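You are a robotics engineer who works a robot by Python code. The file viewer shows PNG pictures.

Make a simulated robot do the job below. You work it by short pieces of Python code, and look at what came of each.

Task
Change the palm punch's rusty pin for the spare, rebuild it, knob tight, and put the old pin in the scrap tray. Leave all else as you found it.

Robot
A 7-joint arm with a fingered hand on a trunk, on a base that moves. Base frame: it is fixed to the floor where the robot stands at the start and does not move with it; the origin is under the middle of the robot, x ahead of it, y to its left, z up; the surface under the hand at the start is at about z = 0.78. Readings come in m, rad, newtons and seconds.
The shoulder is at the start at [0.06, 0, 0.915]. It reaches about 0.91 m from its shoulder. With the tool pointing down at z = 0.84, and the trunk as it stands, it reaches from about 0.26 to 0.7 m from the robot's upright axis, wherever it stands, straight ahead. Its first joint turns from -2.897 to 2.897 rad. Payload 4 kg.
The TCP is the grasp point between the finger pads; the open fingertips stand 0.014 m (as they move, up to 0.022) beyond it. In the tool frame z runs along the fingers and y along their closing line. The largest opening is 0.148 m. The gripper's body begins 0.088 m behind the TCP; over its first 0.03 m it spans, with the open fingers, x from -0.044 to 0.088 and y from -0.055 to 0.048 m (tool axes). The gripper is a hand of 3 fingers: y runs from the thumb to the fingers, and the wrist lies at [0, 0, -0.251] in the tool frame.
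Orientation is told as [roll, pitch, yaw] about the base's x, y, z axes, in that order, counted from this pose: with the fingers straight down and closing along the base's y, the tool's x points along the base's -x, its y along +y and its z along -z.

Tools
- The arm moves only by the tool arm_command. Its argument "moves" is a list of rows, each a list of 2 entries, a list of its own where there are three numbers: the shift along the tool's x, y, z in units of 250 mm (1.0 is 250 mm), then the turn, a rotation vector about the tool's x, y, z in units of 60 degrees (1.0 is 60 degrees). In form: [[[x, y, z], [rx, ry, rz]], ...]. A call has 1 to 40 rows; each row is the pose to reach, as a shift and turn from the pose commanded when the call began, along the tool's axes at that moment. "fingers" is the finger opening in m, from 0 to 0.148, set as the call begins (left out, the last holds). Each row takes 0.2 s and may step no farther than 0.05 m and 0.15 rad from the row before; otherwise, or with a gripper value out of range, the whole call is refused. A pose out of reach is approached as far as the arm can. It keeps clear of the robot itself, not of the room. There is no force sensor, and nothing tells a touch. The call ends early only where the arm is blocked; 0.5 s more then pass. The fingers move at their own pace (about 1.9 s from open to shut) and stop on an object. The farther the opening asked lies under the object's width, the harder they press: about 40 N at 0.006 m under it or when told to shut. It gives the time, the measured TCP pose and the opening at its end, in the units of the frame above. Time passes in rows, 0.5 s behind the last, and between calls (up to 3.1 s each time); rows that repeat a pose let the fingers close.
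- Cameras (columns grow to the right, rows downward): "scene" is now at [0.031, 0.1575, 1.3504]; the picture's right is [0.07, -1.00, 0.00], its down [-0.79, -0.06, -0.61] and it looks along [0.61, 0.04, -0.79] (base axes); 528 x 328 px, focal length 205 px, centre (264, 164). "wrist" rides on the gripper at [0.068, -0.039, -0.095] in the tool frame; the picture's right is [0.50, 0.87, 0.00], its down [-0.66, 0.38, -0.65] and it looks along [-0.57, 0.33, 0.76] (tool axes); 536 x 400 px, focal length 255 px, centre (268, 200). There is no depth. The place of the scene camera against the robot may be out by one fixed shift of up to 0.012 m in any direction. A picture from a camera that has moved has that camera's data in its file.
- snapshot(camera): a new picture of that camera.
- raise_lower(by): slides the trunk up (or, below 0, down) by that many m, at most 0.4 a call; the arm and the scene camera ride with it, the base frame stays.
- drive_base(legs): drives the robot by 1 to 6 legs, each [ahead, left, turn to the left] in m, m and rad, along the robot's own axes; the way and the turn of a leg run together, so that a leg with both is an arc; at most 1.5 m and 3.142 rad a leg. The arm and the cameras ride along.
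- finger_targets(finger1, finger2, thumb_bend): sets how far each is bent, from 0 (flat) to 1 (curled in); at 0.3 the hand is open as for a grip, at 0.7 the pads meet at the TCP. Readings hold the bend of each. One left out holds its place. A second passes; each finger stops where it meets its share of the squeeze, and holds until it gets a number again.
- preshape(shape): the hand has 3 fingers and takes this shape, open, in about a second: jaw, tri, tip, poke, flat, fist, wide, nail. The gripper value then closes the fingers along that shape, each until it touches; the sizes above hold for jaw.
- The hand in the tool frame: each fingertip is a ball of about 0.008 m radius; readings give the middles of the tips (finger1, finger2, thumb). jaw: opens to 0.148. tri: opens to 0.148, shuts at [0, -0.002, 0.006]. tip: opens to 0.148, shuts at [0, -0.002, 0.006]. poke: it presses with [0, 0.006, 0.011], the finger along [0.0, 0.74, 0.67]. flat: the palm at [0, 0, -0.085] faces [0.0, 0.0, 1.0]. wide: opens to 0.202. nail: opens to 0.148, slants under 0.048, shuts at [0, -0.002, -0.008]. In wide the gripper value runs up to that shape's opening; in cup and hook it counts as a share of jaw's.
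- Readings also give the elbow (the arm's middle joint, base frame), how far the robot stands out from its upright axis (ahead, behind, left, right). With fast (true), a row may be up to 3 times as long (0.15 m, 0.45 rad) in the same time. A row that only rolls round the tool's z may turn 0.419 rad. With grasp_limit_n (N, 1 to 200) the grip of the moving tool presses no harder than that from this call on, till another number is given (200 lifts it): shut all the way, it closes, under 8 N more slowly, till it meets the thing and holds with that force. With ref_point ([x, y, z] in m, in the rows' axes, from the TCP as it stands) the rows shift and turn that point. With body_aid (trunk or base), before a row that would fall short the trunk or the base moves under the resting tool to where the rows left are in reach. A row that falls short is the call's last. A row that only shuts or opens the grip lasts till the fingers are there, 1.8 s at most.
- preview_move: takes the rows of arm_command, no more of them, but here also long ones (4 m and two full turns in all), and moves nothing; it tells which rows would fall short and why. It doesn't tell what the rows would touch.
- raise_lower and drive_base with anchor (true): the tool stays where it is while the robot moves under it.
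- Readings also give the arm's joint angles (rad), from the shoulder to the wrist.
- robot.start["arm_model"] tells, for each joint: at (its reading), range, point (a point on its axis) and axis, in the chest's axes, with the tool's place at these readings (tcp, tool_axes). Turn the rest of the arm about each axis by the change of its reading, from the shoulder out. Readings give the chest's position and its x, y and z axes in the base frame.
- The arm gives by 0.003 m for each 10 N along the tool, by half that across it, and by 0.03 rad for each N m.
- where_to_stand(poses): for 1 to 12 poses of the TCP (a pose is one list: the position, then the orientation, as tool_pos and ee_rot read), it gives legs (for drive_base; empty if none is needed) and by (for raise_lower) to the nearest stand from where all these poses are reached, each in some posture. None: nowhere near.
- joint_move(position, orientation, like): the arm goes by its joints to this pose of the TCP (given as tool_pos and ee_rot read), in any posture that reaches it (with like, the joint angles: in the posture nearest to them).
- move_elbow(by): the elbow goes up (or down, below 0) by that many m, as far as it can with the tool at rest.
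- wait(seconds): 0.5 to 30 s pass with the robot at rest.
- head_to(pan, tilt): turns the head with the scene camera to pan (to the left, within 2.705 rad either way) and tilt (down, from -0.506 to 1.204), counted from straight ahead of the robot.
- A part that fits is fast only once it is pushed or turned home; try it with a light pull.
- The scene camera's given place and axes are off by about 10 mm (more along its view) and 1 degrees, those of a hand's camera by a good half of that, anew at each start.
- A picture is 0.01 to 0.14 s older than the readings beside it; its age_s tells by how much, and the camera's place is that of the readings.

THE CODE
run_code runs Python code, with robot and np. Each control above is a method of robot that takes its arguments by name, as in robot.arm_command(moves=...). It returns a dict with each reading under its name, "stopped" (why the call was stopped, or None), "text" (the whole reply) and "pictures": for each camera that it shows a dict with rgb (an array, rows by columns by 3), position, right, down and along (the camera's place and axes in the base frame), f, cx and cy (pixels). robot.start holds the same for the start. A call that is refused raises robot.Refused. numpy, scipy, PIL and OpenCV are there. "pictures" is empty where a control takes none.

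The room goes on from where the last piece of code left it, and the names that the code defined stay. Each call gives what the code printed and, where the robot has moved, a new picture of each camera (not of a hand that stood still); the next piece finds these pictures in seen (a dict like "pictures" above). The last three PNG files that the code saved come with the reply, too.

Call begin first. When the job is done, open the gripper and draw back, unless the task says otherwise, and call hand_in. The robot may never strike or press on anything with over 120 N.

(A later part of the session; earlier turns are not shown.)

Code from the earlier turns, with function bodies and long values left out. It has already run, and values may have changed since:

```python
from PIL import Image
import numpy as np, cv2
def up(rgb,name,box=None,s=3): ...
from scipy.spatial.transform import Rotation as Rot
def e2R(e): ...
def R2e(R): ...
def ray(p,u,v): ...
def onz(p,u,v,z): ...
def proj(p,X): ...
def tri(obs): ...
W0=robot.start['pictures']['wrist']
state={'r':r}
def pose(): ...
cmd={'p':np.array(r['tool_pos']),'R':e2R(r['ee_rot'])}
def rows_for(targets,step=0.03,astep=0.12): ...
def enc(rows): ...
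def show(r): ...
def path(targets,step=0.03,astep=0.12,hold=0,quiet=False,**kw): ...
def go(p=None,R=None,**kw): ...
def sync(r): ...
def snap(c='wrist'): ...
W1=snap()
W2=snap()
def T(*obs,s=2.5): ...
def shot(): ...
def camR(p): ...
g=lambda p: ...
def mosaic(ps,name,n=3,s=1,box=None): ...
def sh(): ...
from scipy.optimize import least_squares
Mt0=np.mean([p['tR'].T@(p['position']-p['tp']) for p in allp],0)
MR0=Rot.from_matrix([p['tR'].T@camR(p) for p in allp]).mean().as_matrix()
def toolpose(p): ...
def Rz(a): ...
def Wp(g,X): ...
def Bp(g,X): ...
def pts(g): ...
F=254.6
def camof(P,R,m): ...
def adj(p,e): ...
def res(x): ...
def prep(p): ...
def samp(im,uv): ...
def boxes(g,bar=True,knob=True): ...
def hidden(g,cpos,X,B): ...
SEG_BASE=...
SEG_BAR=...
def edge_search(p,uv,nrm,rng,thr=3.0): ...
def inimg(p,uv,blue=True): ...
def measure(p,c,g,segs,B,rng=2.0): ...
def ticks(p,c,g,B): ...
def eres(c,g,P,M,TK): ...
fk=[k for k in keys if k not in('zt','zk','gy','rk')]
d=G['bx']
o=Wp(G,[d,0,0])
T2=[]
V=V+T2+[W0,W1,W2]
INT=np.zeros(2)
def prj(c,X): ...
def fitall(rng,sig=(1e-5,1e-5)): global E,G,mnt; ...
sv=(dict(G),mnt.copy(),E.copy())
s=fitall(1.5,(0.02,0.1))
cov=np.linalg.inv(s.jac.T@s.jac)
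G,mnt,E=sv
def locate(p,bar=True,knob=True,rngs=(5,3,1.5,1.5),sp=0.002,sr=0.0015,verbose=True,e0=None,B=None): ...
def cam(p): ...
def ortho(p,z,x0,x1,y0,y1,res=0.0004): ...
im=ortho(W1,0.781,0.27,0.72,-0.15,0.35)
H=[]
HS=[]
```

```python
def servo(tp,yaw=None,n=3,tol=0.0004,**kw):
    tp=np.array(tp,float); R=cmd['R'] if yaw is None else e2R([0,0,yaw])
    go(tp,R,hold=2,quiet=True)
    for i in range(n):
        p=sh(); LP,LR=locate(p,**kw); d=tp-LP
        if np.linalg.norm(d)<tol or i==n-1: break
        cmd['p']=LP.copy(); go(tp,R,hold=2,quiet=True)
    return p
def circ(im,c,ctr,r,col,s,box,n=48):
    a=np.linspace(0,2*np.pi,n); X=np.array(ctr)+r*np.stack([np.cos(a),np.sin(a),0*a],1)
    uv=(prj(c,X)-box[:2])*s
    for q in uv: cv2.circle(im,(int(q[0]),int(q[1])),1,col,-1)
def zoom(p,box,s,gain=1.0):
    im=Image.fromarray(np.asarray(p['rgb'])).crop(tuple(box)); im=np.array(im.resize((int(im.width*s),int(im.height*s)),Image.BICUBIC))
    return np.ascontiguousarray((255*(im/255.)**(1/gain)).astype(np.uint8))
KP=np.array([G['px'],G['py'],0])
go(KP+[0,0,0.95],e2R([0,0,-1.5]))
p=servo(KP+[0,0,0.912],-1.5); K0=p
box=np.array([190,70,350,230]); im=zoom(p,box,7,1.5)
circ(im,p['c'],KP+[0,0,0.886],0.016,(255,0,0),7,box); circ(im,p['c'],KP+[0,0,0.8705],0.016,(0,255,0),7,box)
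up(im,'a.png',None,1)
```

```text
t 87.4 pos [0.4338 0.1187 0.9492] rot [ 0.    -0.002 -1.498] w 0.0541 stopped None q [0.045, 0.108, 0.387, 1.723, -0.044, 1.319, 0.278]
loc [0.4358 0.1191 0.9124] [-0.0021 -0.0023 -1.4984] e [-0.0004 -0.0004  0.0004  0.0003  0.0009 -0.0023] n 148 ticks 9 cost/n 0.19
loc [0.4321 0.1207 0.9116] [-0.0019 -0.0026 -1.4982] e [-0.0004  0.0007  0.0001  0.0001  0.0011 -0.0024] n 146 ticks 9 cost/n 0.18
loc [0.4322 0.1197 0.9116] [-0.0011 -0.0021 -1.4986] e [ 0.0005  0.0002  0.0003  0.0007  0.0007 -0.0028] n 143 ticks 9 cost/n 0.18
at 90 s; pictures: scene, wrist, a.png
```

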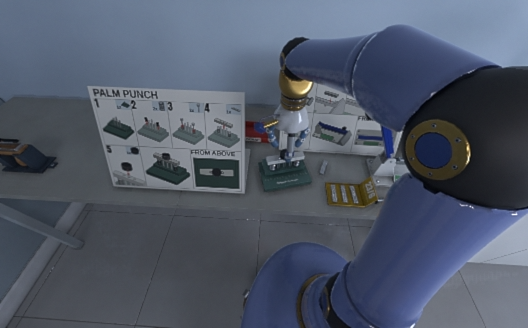

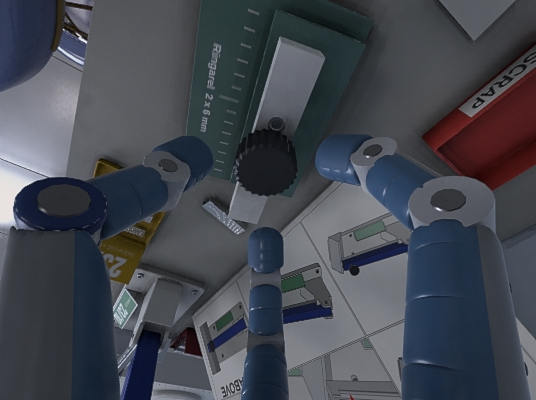

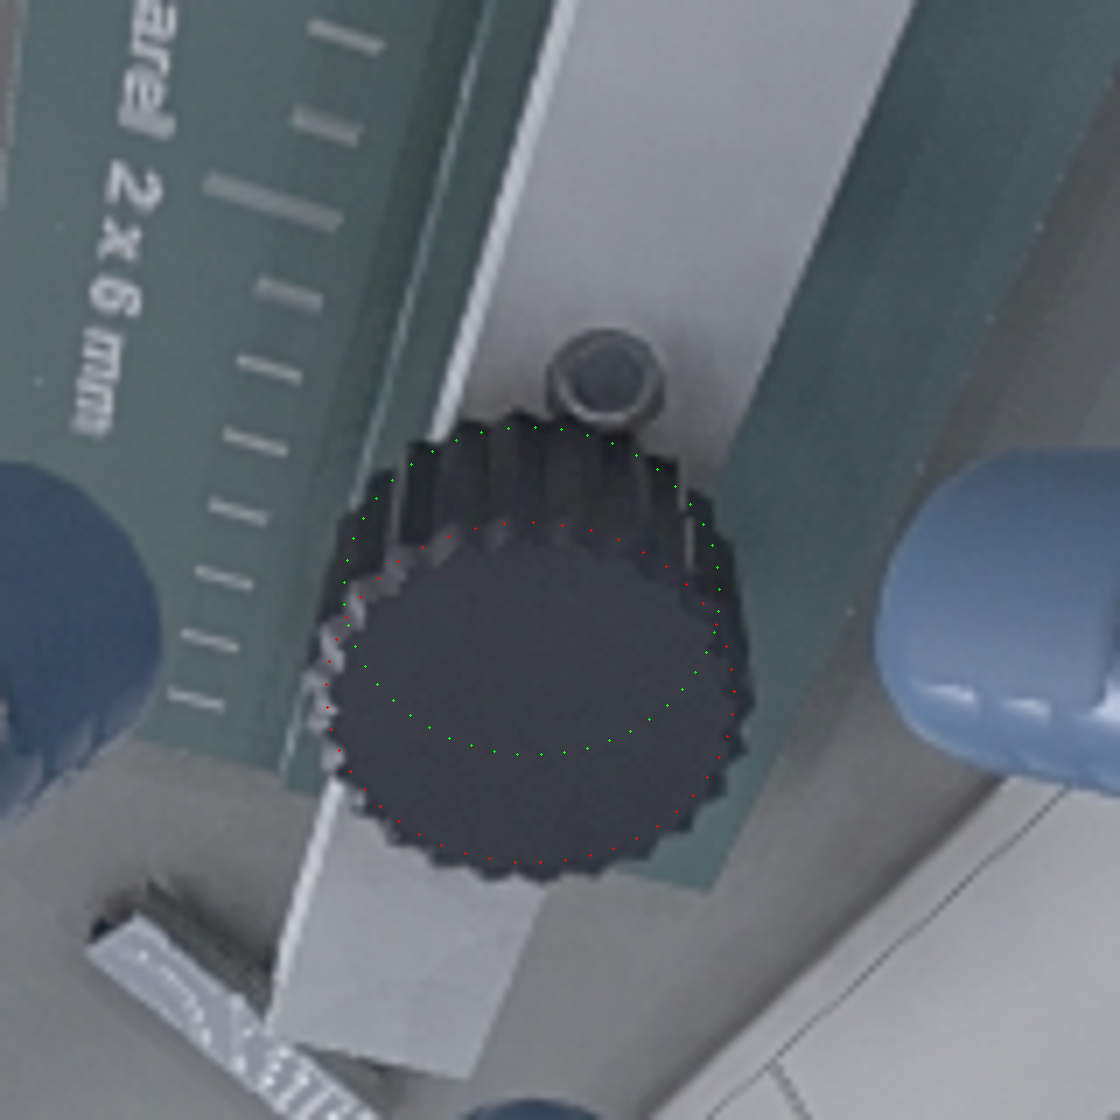

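```python
cmd['p']=p['LP'].copy()
go(KP+[0,0,0.8868],step=0.01,hold=2); p=sh(); locate(p); K1=p
r=go(fingers=0.02,grasp_limit_n=35,hold=3); print(r['fingertips'],r['bend']); p=sh(); locate(p); K2=p
r=go(R=e2R([0,0,-1.2]),astep=0.06,hold=2); print(r['fingertips'],r['bend']); p=sh(); locate(p); K3=p
mosaic([K1,K2,K3],'a.png',3,2.5,(160,60,380,280))
```

```text
t 90.8 pos [0.4345 0.1193 0.8867] rot [-0.002 -0.003 -1.496] w 0.0539 stopped None q [0.033, 0.155, 0.382, 1.869, -0.066, 1.129, 0.297]
loc [0.4334 0.1198 0.8858] [-0.0016 -0.0021 -1.4989] e [-0.0004 -0.0001 -0.0011  0.0009  0.     -0.0034] n 133 ticks 7 cost/n 0.23
t 92.7 pos [0.4343 0.1195 0.8863] rot [-0.002 -0.003 -1.496] w 0.0265 stopped None q [0.033, 0.155, 0.382, 1.871, -0.065, 1.129, 0.297]
[[0.0165, 0.0108, 0.0067], [-0.0179, 0.011, 0.0049], [0.0004, -0.021, 0.007]] [0.64, 0.64, 0.63]
loc [0.4332 0.12   0.8855] [-0.0021 -0.0013 -1.499 ] e [-0.0005 -0.     -0.0011  0.0013 -0.     -0.0031] n 136 ticks 7 cost/n 0.24
t 94.6 pos [0.434  0.1197 0.8862] rot [ 0.     0.002 -1.204] w 0.0266 stopped None q [0.056, 0.154, 0.405, 1.874, -0.065, 1.126, 0.005]
[[0.0164, 0.0117, 0.0057], [-0.0173, 0.0097, 0.0047], [-0.0006, -0.0203, 0.005]] [0.64, 0.64, 0.62]
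loc [0.4332 0.1204 0.8853] [ 0.0007  0.0007 -1.2106] e [-0.0001  0.0003 -0.0004 -0.0004 -0.0005 -0.0062] n 203 ticks 8 cost/n 0.30
at 95 s; pictures: scene, wrist, a.png
```

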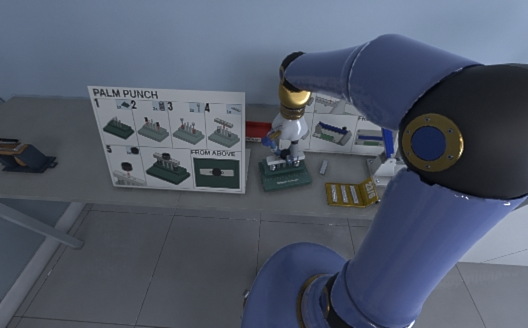

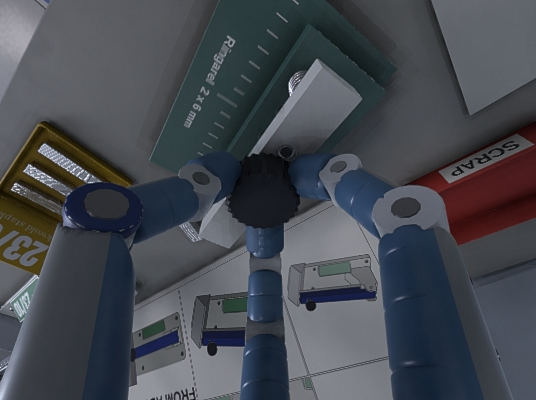

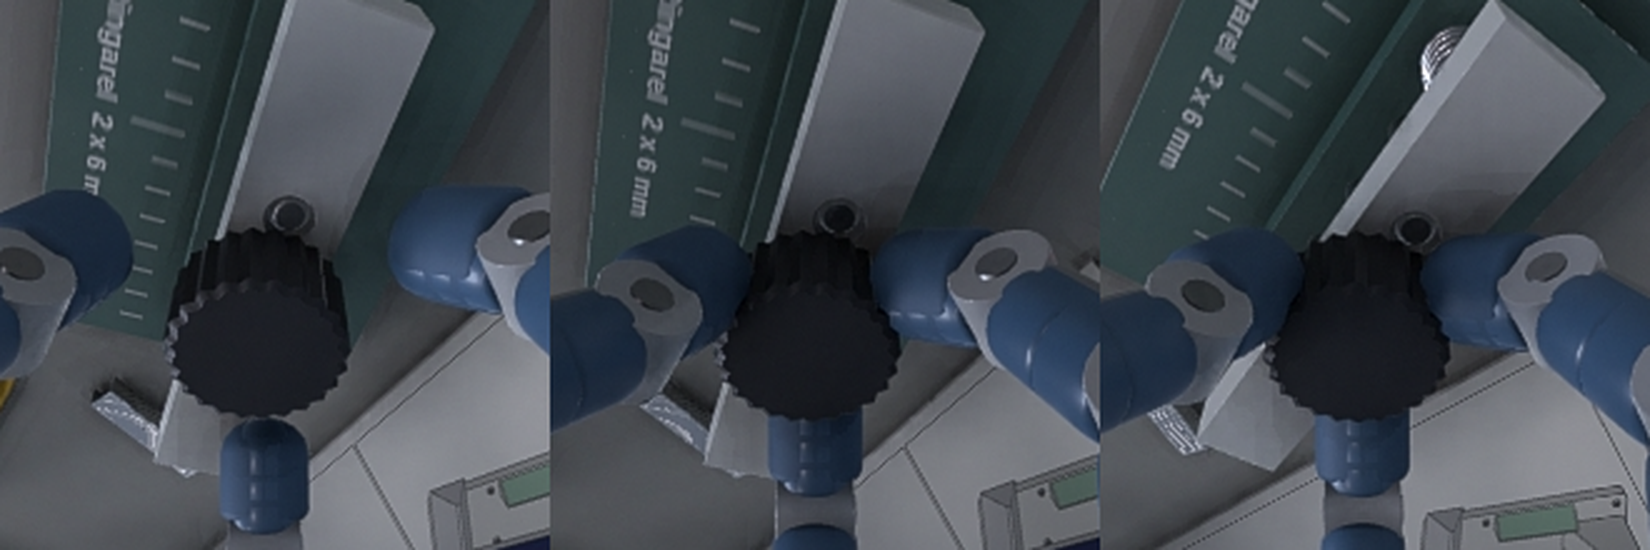

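```python
Ks=[]
for yaw,z in((-0.235,0.8876),(0.6,0.888),(1.5,0.8885)):
    r=go(KP+[0,0,z],e2R([0,0,yaw]),astep=0.1,hold=1); print(r['fingertips']); p=sh(); locate(p); Ks.append(p)
mosaic(Ks,'a.png',3,2.5,(160,60,380,280))
```

```text
t 96.9 pos [0.4345 0.1196 0.8867] rot [ 0.    -0.005 -0.235] w 0.0261 stopped None q [0.199, 0.166, 0.565, 1.874, -0.098, 1.127, -0.932]
[[0.0186, 0.0089, 0.0055], [-0.0155, 0.0129, 0.0045], [-0.0003, -0.0213, 0.0062]]
loc [0.4336 0.1208 0.8861] [ 0.0007 -0.0033 -0.2389] e [-0.0008  0.0005  0.0002  0.0005 -0.0003 -0.0032] n 223 ticks 14 cost/n 0.19
t 99.0 pos [0.4326 0.1197 0.885 ] rot [ 0.    -0.002  0.604] w 0.0261 stopped None q [0.267, 0.169, 0.642, 1.878, -0.108, 1.127, -1.759]
[[0.0181, 0.0099, 0.0065], [-0.0163, 0.0117, 0.0053], [-0.0003, -0.0213, 0.0062]]
loc [0.4323 0.1216 0.8854] [ 0.0001 -0.0049  0.5951] e [ 0.0004  0.0007 -0.0006  0.0008 -0.003  -0.0079] n 196 ticks 8 cost/n 0.24
t 101.4 pos [0.4314 0.1184 0.8868] rot [0.001 0.    1.503] w 0.0262 stopped None q [0.347, 0.178, 0.735, 1.88, -0.133, 1.133, -2.639]
[[0.0156, 0.0116, 0.0062], [-0.0177, 0.0099, 0.0047], [-0.0003, -0.0213, 0.0062]]
loc [0.4309 0.1195 0.8866] [-0.0013  0.0003  1.4967] e [ 0.0003  0.0003 -0.0001  0.0003 -0.0015 -0.006 ] n 125 ticks 3 cost/n 0.30
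at 101 s; pictures: scene, wrist, a.png
```

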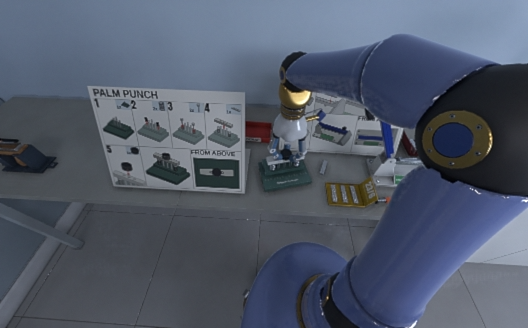

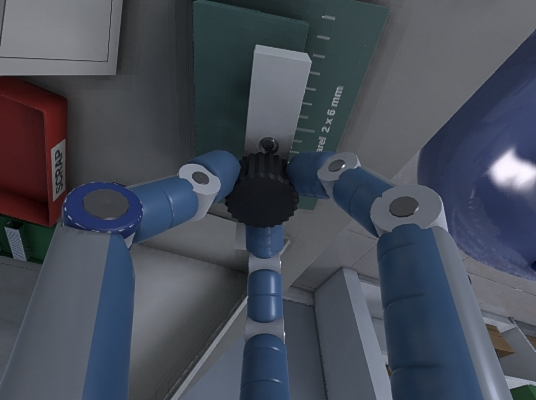

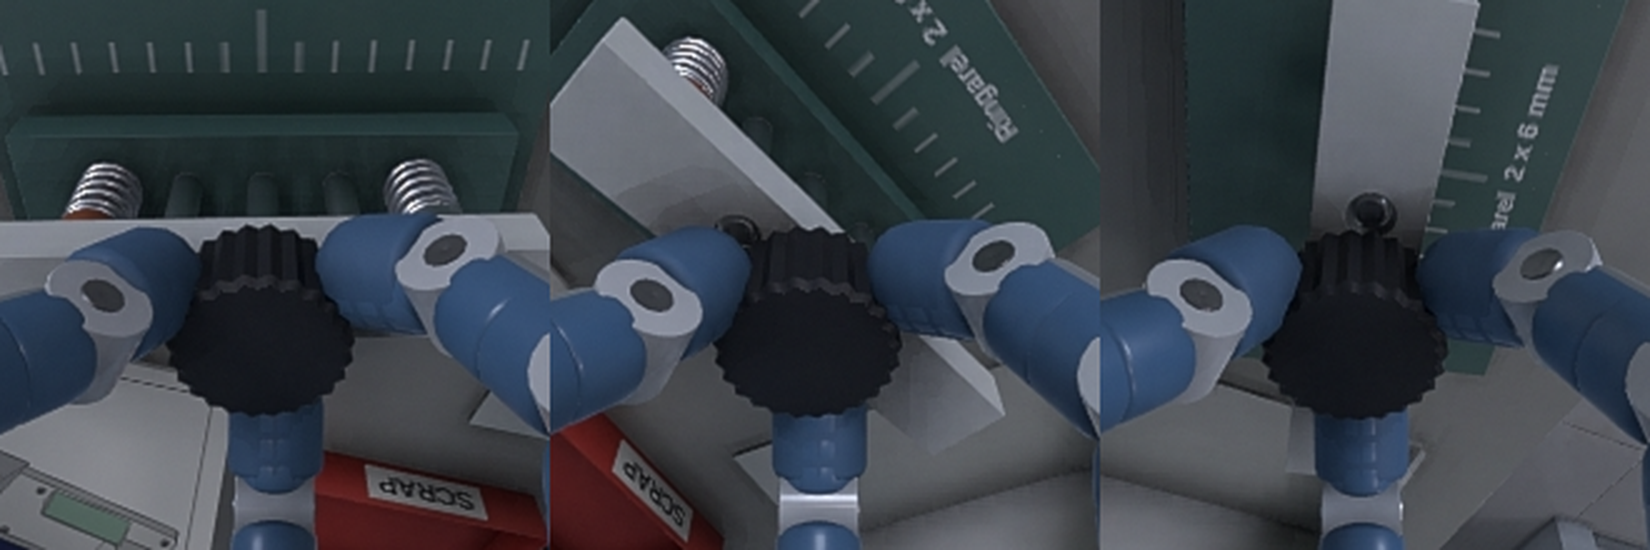

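```python
def knob_edges(p,c,ctr,r,rng,bottom=None):
    prep(p); v=ctr[:2]-c[0][:2]; a0=np.arctan2(v[1],v[0])
    a=a0+(np.linspace(-1.5,1.5,91) if bottom is None else np.pi+np.linspace(-1.1,1.1,61))
    U=np.stack([np.cos(a),np.sin(a),0*a],1); X=ctr+r*U; uv=prj(c,X); t=np.gradient(uv,axis=0); n=np.stack([-t[:,1],t[:,0]],1); n/=np.linalg.norm(n,axis=1)[:,None]
    q,ok,st=edge_search(p,uv,n,rng); ok&=inimg(p,uv); return U[ok],q[ok],n[ok]
def knob_z(p,z=0.887,r=0.0168):
    c=cam(p); x=np.array([G['px'],G['py'],z])
    for rng in(5,3,2):
        U,q,n=knob_edges(p,c,x,r,rng)
        s=least_squares(lambda y:((prj(c,[x[0],x[1],y[0]]+r*U)-q)*n).sum(1),[x[2]],loss='soft_l1',x_scale=0.001); x[2]=s.x[0]
    return x[2]
def bar_z(p):
    c=cam(p); g=dict(G); h=G['z1']-G['z0']
    for rng in(4,2,1.5):
        M=measure(p,c,g,SEG_BAR,boxes(g),rng)
        def f(y):
            gg=dict(g); gg.update(z1=y[0],z0=y[0]-h); return eres(c,gg,pts(gg),M,([],[]))
        s=least_squares(f,[g['z1']],loss='soft_l1',x_scale=0.001); g.update(z1=s.x[0],z0=s.x[0]-h)
    return g['z1']
print('K0',knob_z(K0),bar_z(K0))
go(fingers=0.055,hold=3); go(KP+[0,0,0.912]); go(R=e2R([0,0,-1.5]),astep=0.3)
p=servo(KP+[0,0,0.912],-1.5,bar=False); print(knob_z(p),bar_z(p))
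mosaic([K0,p],'a.png',2,4,(190,70,350,230))
```

```text
K0 0.8874245689889091 0.8704639450115917
t 103.3 pos [0.4323 0.1196 0.8881] rot [-0.004  0.     1.5  ] w 0.056 stopped None q [0.347, 0.176, 0.735, 1.873, -0.133, 1.138, -2.639]
t 104.0 pos [0.431  0.1185 0.9138] rot [-0.004  0.     1.5  ] w 0.056 stopped None q [0.358, 0.147, 0.737, 1.827, -0.106, 1.203, -2.662]
t 106.9 pos [0.433  0.1184 0.9131] rot [ 0.004 -0.004 -1.497] w 0.056 stopped None q [0.087, 0.127, 0.435, 1.819, -0.061, 1.204, 0.295]
loc [0.4327 0.1188 0.9123] [ 0.0031 -0.0025 -1.5026] e [-0.0004 -0.0007  0.0005  0.0001  0.0003 -0.0051] n 93 ticks 9 cost/n 0.21
loc [0.4318 0.12   0.912 ] [ 0.0026 -0.0032 -1.5011] e [-0.0002 -0.0003  0.0008 -0.0003  0.0001 -0.0042] n 94 ticks 9 cost/n 0.19
loc [0.4329 0.1202 0.9115] [ 0.0027 -0.0037 -1.502 ] e [ 0.0002  0.0004 -0.0004 -0.0002  0.0001 -0.0046] n 97 ticks 9 cost/n 0.22
0.8877964268198485 0.870377020262741
at 109 s; pictures: scene, wrist, a.png
```

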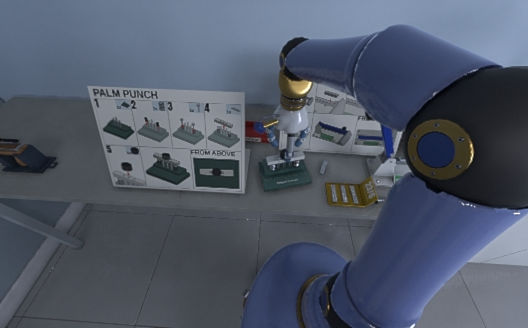

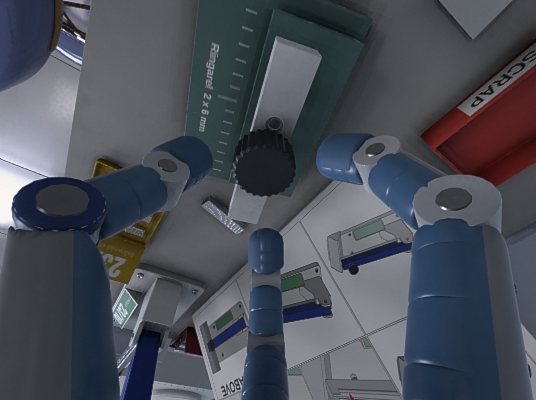

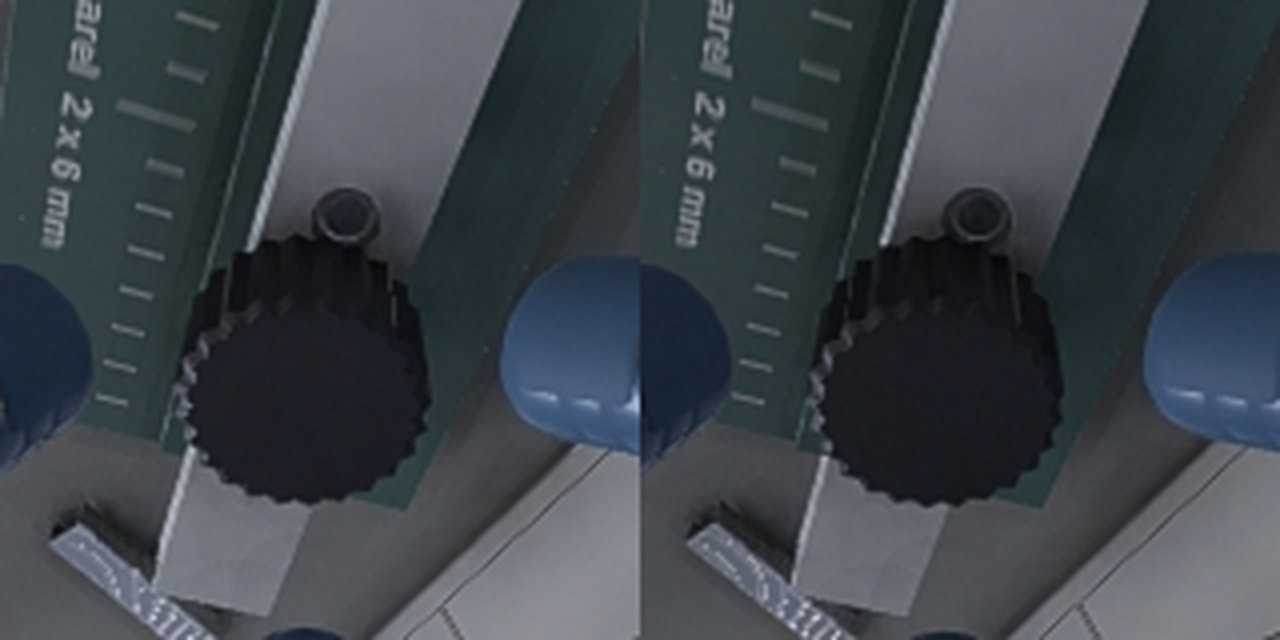

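```python
turned=3.0
def unscrew(p,zg):
    global turned
    cmd['p']=p['LP'].copy()
    go(KP+[0,0,zg+0.0008],step=0.01,hold=1,quiet=True); a=sh(); locate(a,bar=False)
    cmd['p']=a['LP'].copy(); go(KP+[0,0,zg],quiet=True)
    r=go(fingers=0.02,grasp_limit_n=25,hold=3)
    r=go(KP+[0,0,zg+0.0008],e2R([0,0,1.5]),astep=0.14,hold=1); turned+=3.0
    b=sh(); locate(b,bar=False)
    r=go(cmd['p']+[0,0,0.003],hold=3); c=sh(); locate(c,bar=False)
    print('rise',c['LP'][2]-b['LP'][2],'knob',knob_z(b,0.888),knob_z(c,0.889),'turned',turned)
    mosaic([b,c],'a.png',2,4,(190,70,350,230))
    return b,c
b,c=unscrew(p,0.8865)
```

```text
loc [0.4319 0.1191 0.8872] [ 0.0035 -0.0019 -1.5045] e [-0.0005  0.0003 -0.0006  0.0003  0.0003 -0.0064] n 74 ticks 7 cost/n 0.22
t 112.1 pos [0.4315 0.1203 0.8863] rot [ 0.001 -0.001 -1.5  ] w 0.0279 stopped None q [0.079, 0.152, 0.433, 1.878, -0.073, 1.127, 0.311]
t 116.9 pos [0.4331 0.1193 0.8866] rot [-0.006  0.004  1.498] w 0.0278 stopped None q [0.414, 0.192, 0.813, 1.874, -0.159, 1.134, -2.609]
loc [0.4327 0.1197 0.8869] [-0.0062  0.0047  1.4949] e [ 0.0002  0.0006  0.0002 -0.0005 -0.0001 -0.0028] n 79 ticks 7 cost/n 0.46
t 117.7 pos [0.433  0.1195 0.8869] rot [-0.004  0.004  1.498] w 0.0276 stopped None q [0.412, 0.192, 0.815, 1.873, -0.159, 1.138, -2.608]
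loc [0.4327 0.1198 0.8872] [-0.0046  0.0051  1.4975] e [ 0.0003  0.0005  0.0002 -0.0005 -0.0002  0.0001] n 77 ticks 7 cost/n 0.41
rise 0.00031454366147598556 knob 0.8895172118114697 0.8893773946674284 turned 6.0
at 118 s; pictures: scene, wrist, a.png
```

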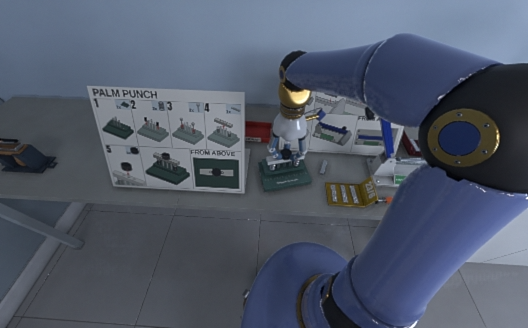

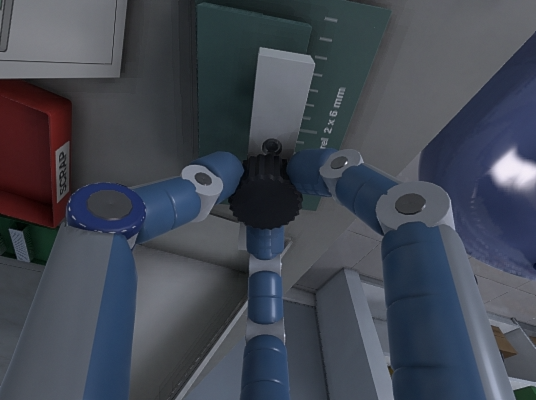

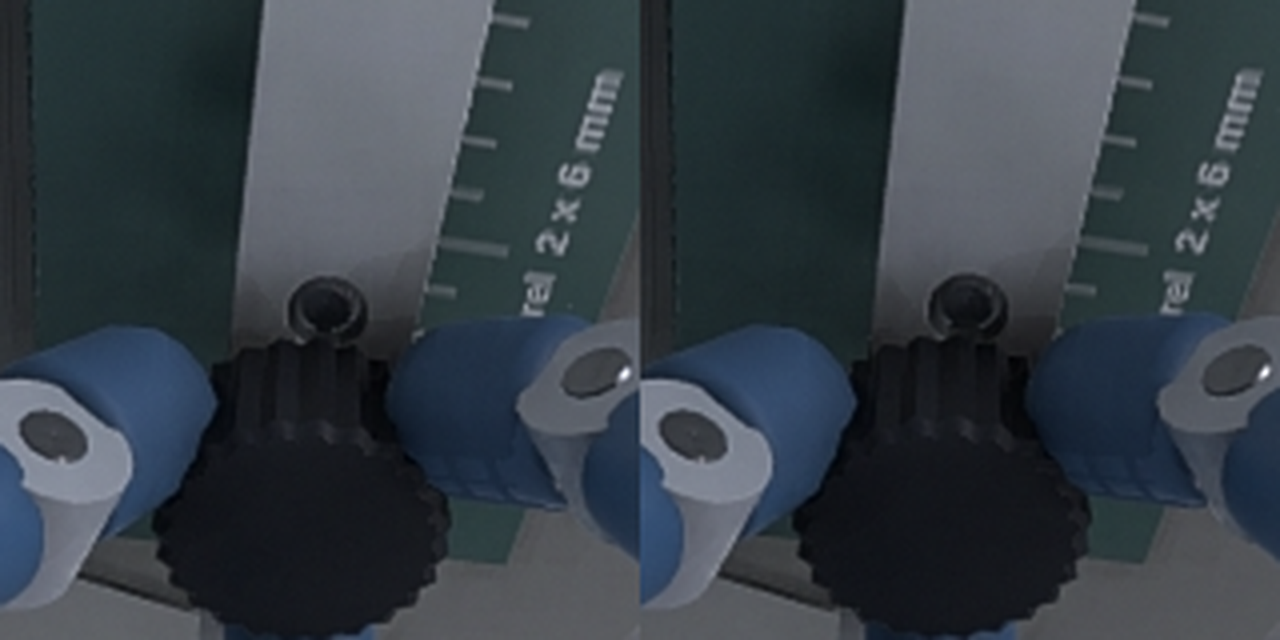

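```python
def rewind(yaw=-1.5):
    go(cmd['p']-[0,0,0.003],quiet=True)
    go(fingers=0.055,hold=3,quiet=True); go(KP+[0,0,0.912],quiet=True); go(R=e2R([0,0,yaw]),astep=0.3,quiet=True)
    p=servo(KP+[0,0,0.912],yaw,n=2,bar=False); kz=knob_z(p,0.889); print('knob z',kz,'bar',bar_z(p)); return p,kz
for i in range(3):
    p,kz=rewind()
    b,c=unscrew(p,0.8865+(kz-0.8874))
    if c['LP'][2]-b['LP'][2]>0.0012: print('free?'); break
```

```text
loc [0.4315 0.1207 0.9129] [ 0.0016  0.0029 -1.5022] e [ 0.0008  0.0001 -0.0002 -0.0003 -0.     -0.0037] n 98 ticks 9 cost/n 0.17
loc [0.4328 0.1193 0.9126] [ 0.0038  0.0038 -1.5031] e [-0.0004  0.0003  0.0003  0.0001  0.0002 -0.0041] n 97 ticks 9 cost/n 0.20
knob z 0.888586806720756 bar 0.8704302707231503
loc [0.4325 0.1206 0.8872] [ 0.0026  0.004  -1.5026] e [ 0.0002 -0.0001 -0.0002  0.0005  0.0003 -0.0038] n 80 ticks 8 cost/n 0.24
t 127.8 pos [0.4318 0.1192 0.8879] rot [ 0.002  0.004 -1.499] w 0.0303 stopped None q [0.127, 0.15, 0.482, 1.878, -0.075, 1.127, 0.309]
t 132.6 pos [0.433  0.1193 0.887 ] rot [-0.002  0.003  1.507] w 0.0308 stopped None q [0.496, 0.216, 0.918, 1.871, -0.19, 1.143, -2.587]
loc [0.4328 0.1208 0.8878] [-0.0022  0.0031  1.5065] e [ 0.      0.0012  0.0014 -0.     -0.0002 -0.0005] n 105 ticks 7 cost/n 0.44
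t 133.5 pos [0.4331 0.1193 0.8875] rot [0.    0.002 1.503] w 0.0307 stopped None q [0.494, 0.216, 0.916, 1.868, -0.19, 1.147, -2.585]
loc [0.4331 0.1207 0.8884] [-0.0003  0.0025  1.5019] e [ 0.0002  0.0011  0.0014  0.0001 -0.0001 -0.0014] n 108 ticks 7 cost/n 0.40
rise 0.0005155353779011662 knob 0.8900082872380061 0.890014605680268 turned 9.0
loc [0.4326 0.1198 0.9136] [ 0.0009 -0.0039 -1.4988] e [ 0.0002 -0.0005  0.0001  0.0001  0.0001 -0.0043] n 96 ticks 9 cost/n 0.22
loc [0.4316 0.1198 0.9113] [ 0.001  -0.0044 -1.4978] e [ 0.0003  0.     -0.0001 -0.0003  0.     -0.0032] n 93 ticks 9 cost/n 0.20
knob z 0.8890937222025661 bar 0.8705533968426746
loc [0.4329 0.1197 0.8872] [ 0.0006 -0.003  -1.4997] e [-0.0002 -0.0005  0.      0.0001  0.0003 -0.0051] n 76 ticks 7 cost/n 0.22
t 143.5 pos [0.4326 0.1201 0.8867] rot [ 0.    -0.005 -1.494] w 0.0317 stopped None q [0.173, 0.162, 0.539, 1.871, -0.096, 1.133, 0.323]
t 148.4 pos [0.4331 0.1207 0.8874] rot [-0.001  0.003  1.506] w 0.0313 stopped None q [0.543, 0.234, 0.983, 1.866, -0.215, 1.154, -2.562]
loc [0.4326 0.1214 0.8883] [-0.0005  0.0023  1.5067] e [-0.      0.0006  0.0005 -0.0006 -0.0003  0.0008] n 113 ticks 7 cost/n 0.41
t 149.3 pos [0.433  0.1206 0.8878] rot [0.    0.    1.503] w 0.0313 stopped None q [0.546, 0.23, 0.983, 1.866, -0.209, 1.155, -2.564]
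loc [0.4324 0.1213 0.8889] [0.0004 0.0008 1.5051] e [-0.0005  0.0005  0.0008 -0.0006 -0.0005  0.0018] n 110 ticks 6 cost/n 0.41
rise 0.0005991143193541104 knob 0.8905036756970591 0.89062155921967 turned 12.0
loc [0.432  0.1208 0.9132] [ 0.0011 -0.0029 -1.5024] e [ 0.0003  0.     -0.0004 -0.0001  0.0001 -0.004 ] n 97 ticks 9 cost/n 0.19
loc [0.4325 0.1194 0.9119] [ 0.0013 -0.0029 -1.5029] e [-0.0002  0.0001  0.0002  0.      0.0002 -0.0037] n 95 ticks 9 cost/n 0.18
knob z 0.8897372143863143 bar 0.8701341120715694
loc [0.4339 0.12   0.8887] [ 0.0003 -0.0037 -1.505 ] e [-0.0007 -0.0007  0.0002 -0.0001  0.0002 -0.0059] n 88 ticks 7 cost/n 0.25
t 159.5 pos [0.4332 0.1194 0.8897] rot [ 0.002 -0.003 -1.5  ] w 0.0318 stopped None q [0.206, 0.161, 0.576, 1.869, -0.101, 1.138, 0.335]
t 164.3 pos [0.4336 0.121  0.889 ] rot [-0.005 -0.002  1.5  ] w 0.0318 stopped None q [0.602, 0.237, 1.047, 1.873, -0.223, 1.15, -2.548]
loc [0.4318 0.1211 0.8896] [-0.005  -0.0024  1.497 ] e [-0.0002 -0.0003  0.0006 -0.0004 -0.0002 -0.0032] n 77 ticks 7 cost/n 0.54
t 165.1 pos [0.4339 0.1211 0.8895] rot [-0.003 -0.002  1.499] w 0.0316 stopped None q [0.602, 0.237, 1.047, 1.869, -0.223, 1.155, -2.548]
loc [0.4316 0.1232 0.8901] [-0.0027 -0.003   1.4987] e [-0.0008  0.0018  0.0006  0.0002  0.     -0.0004] n 78 ticks 7 cost/n 0.48
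rise 0.0005261560896164807 knob 0.8914066297434806 0.8929208539342454 turned 15.0
at 165 s; pictures: scene, wrist, a.png
```

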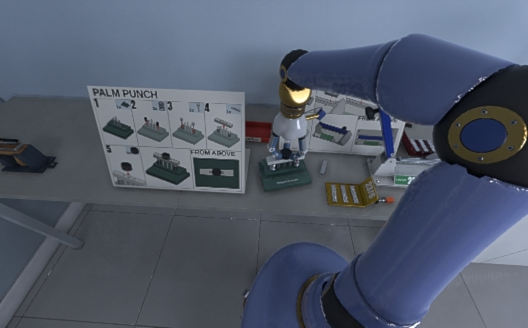

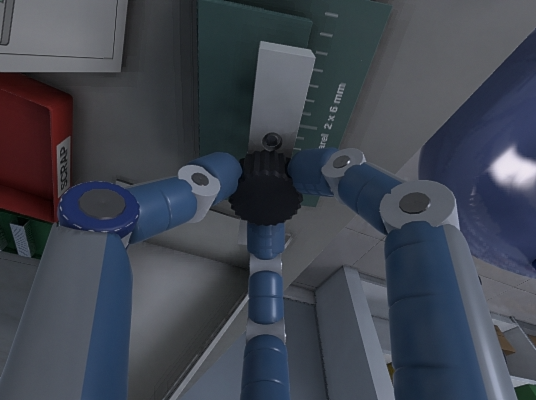

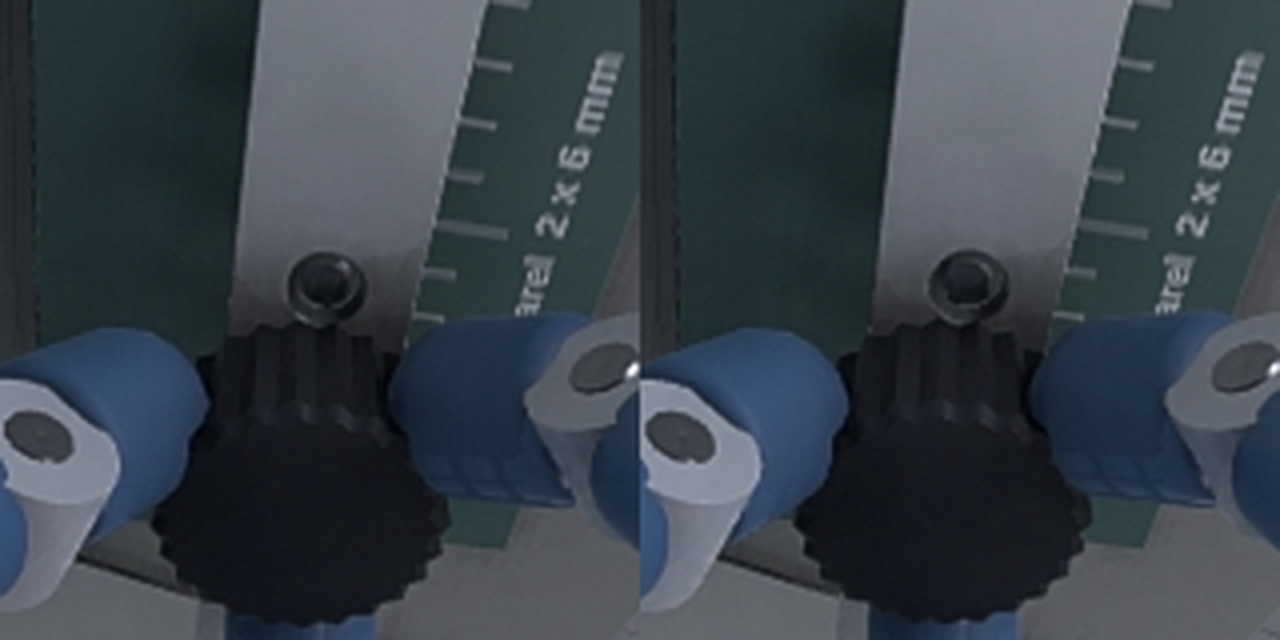

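```python
for i in range(3):
    p,kz=rewind()
    b,c=unscrew(p,0.8865+(kz-0.8874))
    if c['LP'][2]-b['LP'][2]>0.0012: print('free?'); break
print(state['r']['elbow'])
```

```text
loc [0.4315 0.1199 0.9132] [ 0.0069 -0.004  -1.5019] e [ 0.0002 -0.0001 -0.0005 -0.0002  0.0001 -0.0044] n 96 ticks 9 cost/n 0.20
loc [0.4327 0.1201 0.9131] [ 0.0057 -0.0039 -1.5017] e [ 0.      0.0004  0.      0.0001  0.0002 -0.0037] n 94 ticks 9 cost/n 0.19
knob z 0.8903443686517287 bar 0.8705212673074787
loc [0.4328 0.1205 0.8889] [ 0.0066 -0.003  -1.5042] e [-0.     -0.0009  0.0002  0.0002  0.0002 -0.0065] n 76 ticks 7 cost/n 0.22
t 176.0 pos [0.4324 0.119  0.888 ] rot [ 0.006 -0.004 -1.498] w 0.0308 stopped None q [0.243, 0.159, 0.616, 1.876, -0.106, 1.131, 0.34]
t 180.8 pos [0.4325 0.1201 0.8885] rot [-0.006 -0.003  1.504] w 0.0308 stopped None q [0.648, 0.258, 1.107, 1.874, -0.253, 1.155, -2.527]
loc [0.4317 0.1202 0.8896] [-0.0061 -0.0021  1.5022] e [-0.0006 -0.0004  0.0006 -0.0003 -0.0001 -0.002 ] n 79 ticks 8 cost/n 0.51
t 181.6 pos [0.4309 0.1202 0.8893] rot [-0.003 -0.003  1.503] w 0.0308 stopped None q [0.649, 0.257, 1.108, 1.873, -0.25, 1.159, -2.527]
loc [0.4316 0.1203 0.8901] [-0.0037 -0.0021  1.5013] e [ 0.0003 -0.0003  0.0004 -0.0005 -0.0001 -0.001 ] n 81 ticks 8 cost/n 0.56
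rise 0.0004744113808012873 knob 0.8918882237848689 0.8917427309086878 turned 18.0
loc [0.432  0.1187 0.9129] [ 0.0013  0.0027 -1.5033] e [ 0.0001  0.0006 -0.0002  0.0001  0.0002 -0.0048] n 92 ticks 9 cost/n 0.20
loc [0.4319 0.1199 0.9113] [ 0.0018  0.0019 -1.5023] e [ 0.0003 -0.0004  0.0004 -0.0001  0.0001 -0.0049] n 94 ticks 9 cost/n 0.18
knob z 0.8908551291377625 bar 0.8702473826803094
loc [0.4327 0.1215 0.8918] [ 0.0024  0.0025 -1.5024] e [ 0.0003  0.     -0.0001  0.0003  0.0002 -0.0049] n 92 ticks 8 cost/n 0.22
t 192.2 pos [0.4323 0.1199 0.8884] rot [ 0.002  0.002 -1.496] w 0.0311 stopped None q [0.335, 0.178, 0.721, 1.869, -0.127, 1.138, 0.358]
t 197.3 pos [0.4317 0.1179 0.8886] rot [-0.004 -0.003  1.5  ] w 0.0311 stopped None q [0.723, 0.298, 1.211, 1.874, -0.302, 1.171, -2.478]
loc [0.4313 0.1191 0.8899] [-0.0028 -0.0024  1.5001] e [-0.0002  0.0008  0.001  -0.0004 -0.0001  0.0008] n 78 ticks 7 cost/n 0.49
t 198.2 pos [0.432  0.1179 0.8889] rot [-0.003 -0.003  1.5  ] w 0.0311 stopped None q [0.721, 0.3, 1.21, 1.871, -0.302, 1.175, -2.477]
loc [0.4317 0.119  0.8903] [-0.0014 -0.0023  1.4999] e [-0.0001  0.0007  0.0011 -0.0004  0.0001  0.0011] n 79 ticks 7 cost/n 0.49
rise 0.00042712276081091627 knob 0.892387385599465 0.89249886541945 turned 21.0
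loc [0.4319 0.1189 0.9102] [ 0.0033 -0.0003 -1.5026] e [-0.0002  0.0008  0.0005 -0.0001  0.0001 -0.0046] n 88 ticks 9 cost/n 0.23
loc [0.4327 0.119  0.912 ] [ 0.0034 -0.0006 -1.5014] e [-0.0003  0.0004 -0.0002 -0.0003  0.0001 -0.0025] n 94 ticks 9 cost/n 0.16
knob z 0.8913666918016143 bar 0.8701408653993792
loc [0.4308 0.1214 0.8933] [ 0.0031  0.0009 -1.5   ] e [ 0.0002 -0.0001  0.0006  0.0003  0.0002 -0.002 ] n 71 ticks 9 cost/n 0.23
t 209.4 pos [0.4321 0.1212 0.8887] rot [ 0.004  0.001 -1.499] w 0.0314 stopped None q [0.311, 0.171, 0.695, 1.873, -0.122, 1.136, 0.356]
t 214.2 pos [0.435  0.1187 0.8896] rot [0.    0.002 1.496] w 0.0319 stopped None q [0.757, 0.368, 1.297, 1.862, -0.382, 1.203, -2.403]
loc [0.433  0.1193 0.8895] [0.0005 0.0023 1.4969] e [-0.001   0.0002  0.0001 -0.0004 -0.0003 -0.0006] n 107 ticks 8 cost/n 0.41
t 215.0 pos [0.4348 0.1188 0.8901] rot [0.    0.003 1.5  ] w 0.0315 stopped None q [0.761, 0.365, 1.3, 1.864, -0.379, 1.203, -2.405]
loc [0.4328 0.1195 0.89  ] [0.0007 0.0026 1.4997] e [-0.001   0.0003  0.0002 -0.0004 -0.0003  0.    ] n 112 ticks 8 cost/n 0.46
rise 0.0005835243944077861 knob 0.8929688317830776 0.893223694586037 turned 24.0
[0.1777, -0.0645, 1.226]
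at 215 s; pictures: scene, wrist, a.png
```

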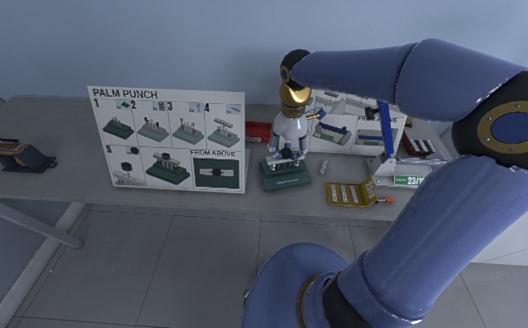

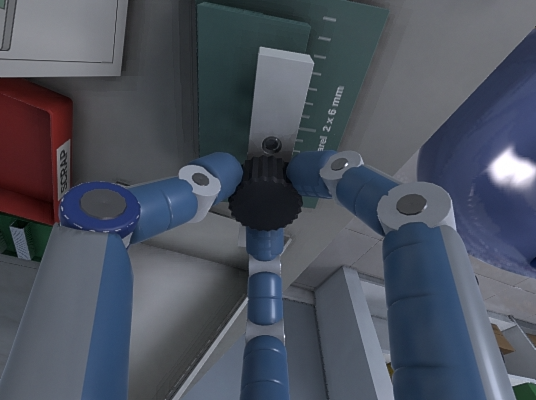

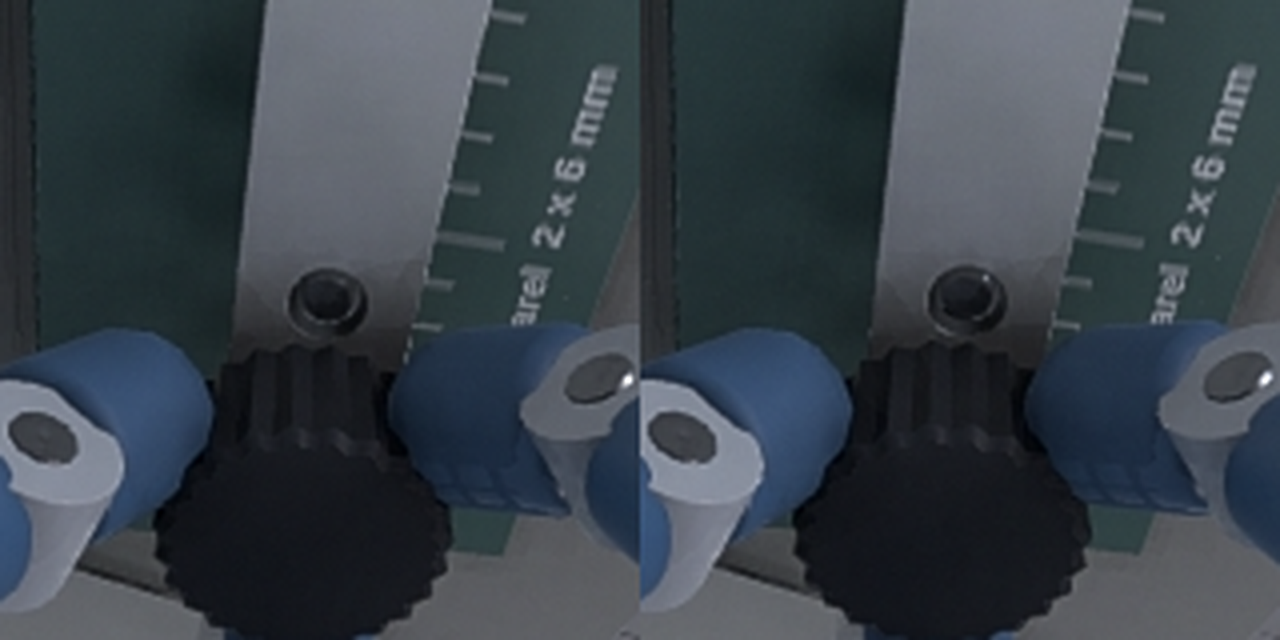

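```python
def rewind(yaw=-1.5):
    go(cmd['p']-[0,0,0.003],quiet=True)
    go(fingers=0.055,hold=3,quiet=True); go(KP+[0,0,0.916],quiet=True); go(R=e2R([0,0,yaw]),astep=0.3,quiet=True)
    if state['r']['joint angles'][2]>0.5:
        r=robot.move_elbow(by=0.03); state['r']=r; show(r); print(r['elbow'])
    p=servo(KP+[0,0,0.914],yaw,n=2,bar=False); kz=knob_z(p,0.891); print('knob z',kz,'bar',bar_z(p)); return p,kz
for i in range(3):
    p,kz=rewind()
    b,c=unscrew(p,0.8865+(kz-0.8874))
    if c['LP'][2]-b['LP'][2]>0.0012: print('free?'); break
print(state['r']['elbow'])
```

```text
t 220.9 pos [0.4335 0.1194 0.9153] rot [ 0.001  0.001 -1.498] w 0.0545 stopped None q [0.353, 0.155, 0.735, 1.808, -0.11, 1.216, 0.342]
[0.1426, -0.0067, 1.2416]
loc [0.4333 0.1187 0.9126] [ 0.0008  0.0008 -1.5018] e [ 0.0008  0.0005  0.0001  0.      0.0001 -0.0039] n 94 ticks 9 cost/n 0.20
loc [0.4323 0.1198 0.9145] [ 0.0011  0.0015 -1.502 ] e [ 0.0004 -0.0008  0.0002  0.      0.0002 -0.0042] n 95 ticks 9 cost/n 0.18
knob z 0.8920890946488443 bar 0.8703623911157891
loc [0.4338 0.12   0.8913] [ 0.0014  0.001  -1.5029] e [-0.0005 -0.0004 -0.0001  0.0001  0.0002 -0.0053] n 82 ticks 7 cost/n 0.23
t 225.8 pos [0.4301 0.1197 0.8919] rot [ 0.001  0.    -1.498] w 0.0276 stopped None q [0.393, 0.182, 0.787, 1.869, -0.14, 1.147, 0.372]
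t 230.6 pos [0.4337 0.1201 0.893 ] rot [-0.005  0.005  1.5  ] w 0.0276 stopped None q [0.777, 0.389, 1.346, 1.861, -0.412, 1.216, -2.372]
loc [0.433  0.1213 0.8929] [-0.0052  0.0047  1.5001] e [-0.0008  0.0003  0.0003 -0.0002 -0.0004 -0.0002] n 103 ticks 7 cost/n 0.47
t 231.4 pos [0.4335 0.1204 0.896 ] rot [-0.003  0.005  1.5  ] w 0.0276 stopped None q [0.792, 0.396, 1.368, 1.854, -0.417, 1.232, -2.367]
loc [0.4324 0.1218 0.8966] [-0.0033  0.0037  1.4992] e [ 0.0001  0.0008  0.0005  0.0003 -0.0007 -0.0016] n 106 ticks 7 cost/n 0.39
rise 0.003666492646410391 knob 0.8953901399106928 0.8985105645322773 turned 27.0
free?
[0.1811, -0.0715, 1.2244]
at 231 s; pictures: scene, wrist, a.png
```

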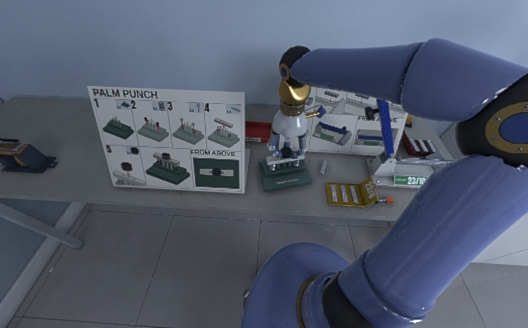

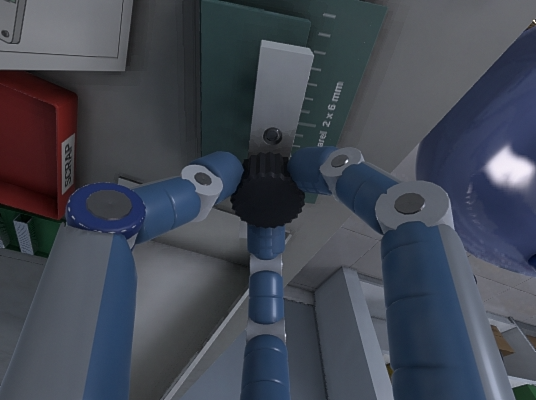

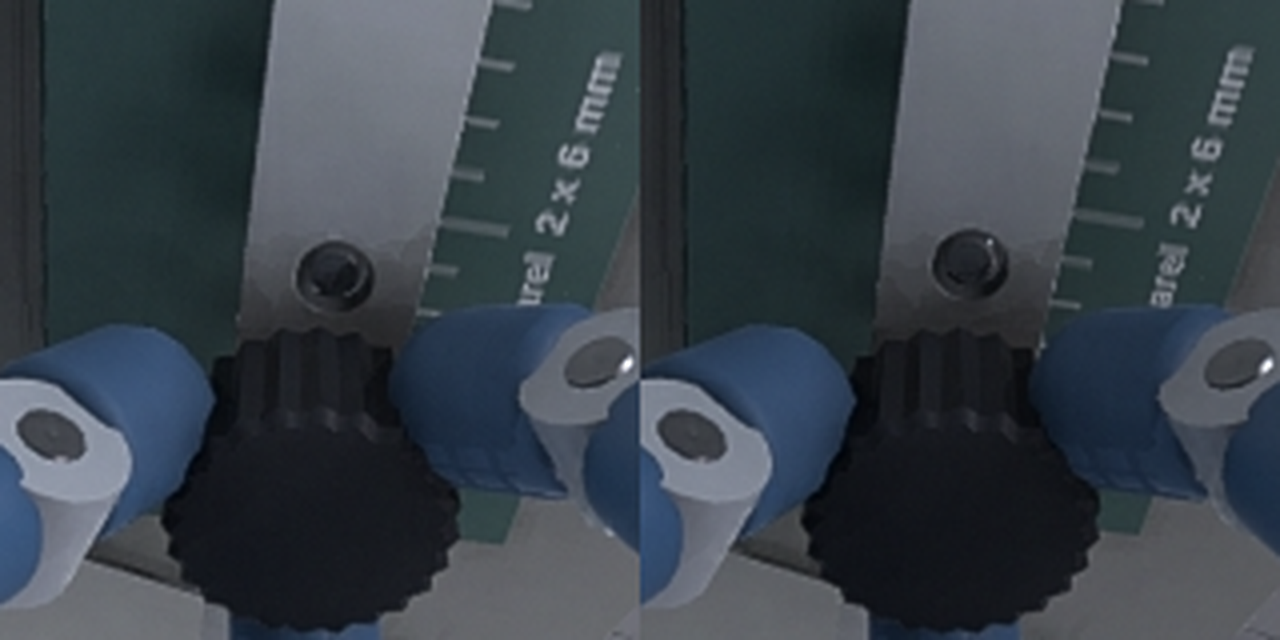

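```python
KFREE=(b,c)
go(cmd['p']+[0,0,0.012],step=0.003); go(cmd['p']+[0,0,0.03],step=0.01)
go(R=e2R([0,0,-0.235]),astep=0.14)
go([0.41,0.113,0.94],hold=2); p=sh(); locate(p,knob=False); KH=p
up(p['rgb'],'a.png',(150,60,390,240),6)
```

```text
t 232.5 pos [0.4314 0.1208 0.9078] rot [-0.002  0.004  1.501] w 0.027 stopped None q [0.812, 0.382, 1.389, 1.829, -0.398, 1.265, -2.382]
t 233.5 pos [0.4305 0.121  0.9368] rot [-0.002  0.002  1.501] w 0.027 stopped None q [0.841, 0.354, 1.426, 1.766, -0.363, 1.337, -2.409]
t 236.7 pos [0.4316 0.1218 0.9392] rot [-0.001 -0.006 -0.232] w 0.0276 stopped None q [0.588, 0.173, 1.016, 1.763, -0.154, 1.288, -0.874]
t 237.6 pos [0.409  0.115  0.9395] rot [-0.001 -0.006 -0.233] w 0.0276 stopped None q [0.658, 0.056, 1.014, 1.836, -0.052, 1.274, -0.967]
loc [0.4088 0.1155 0.9401] [-0.0004 -0.0039 -0.2351] e [-0.0003  0.0005 -0.0001  0.0001  0.0001 -0.0018] n 223 ticks 14 cost/n 0.19
at 238 s; pictures: scene, wrist, a.png
```

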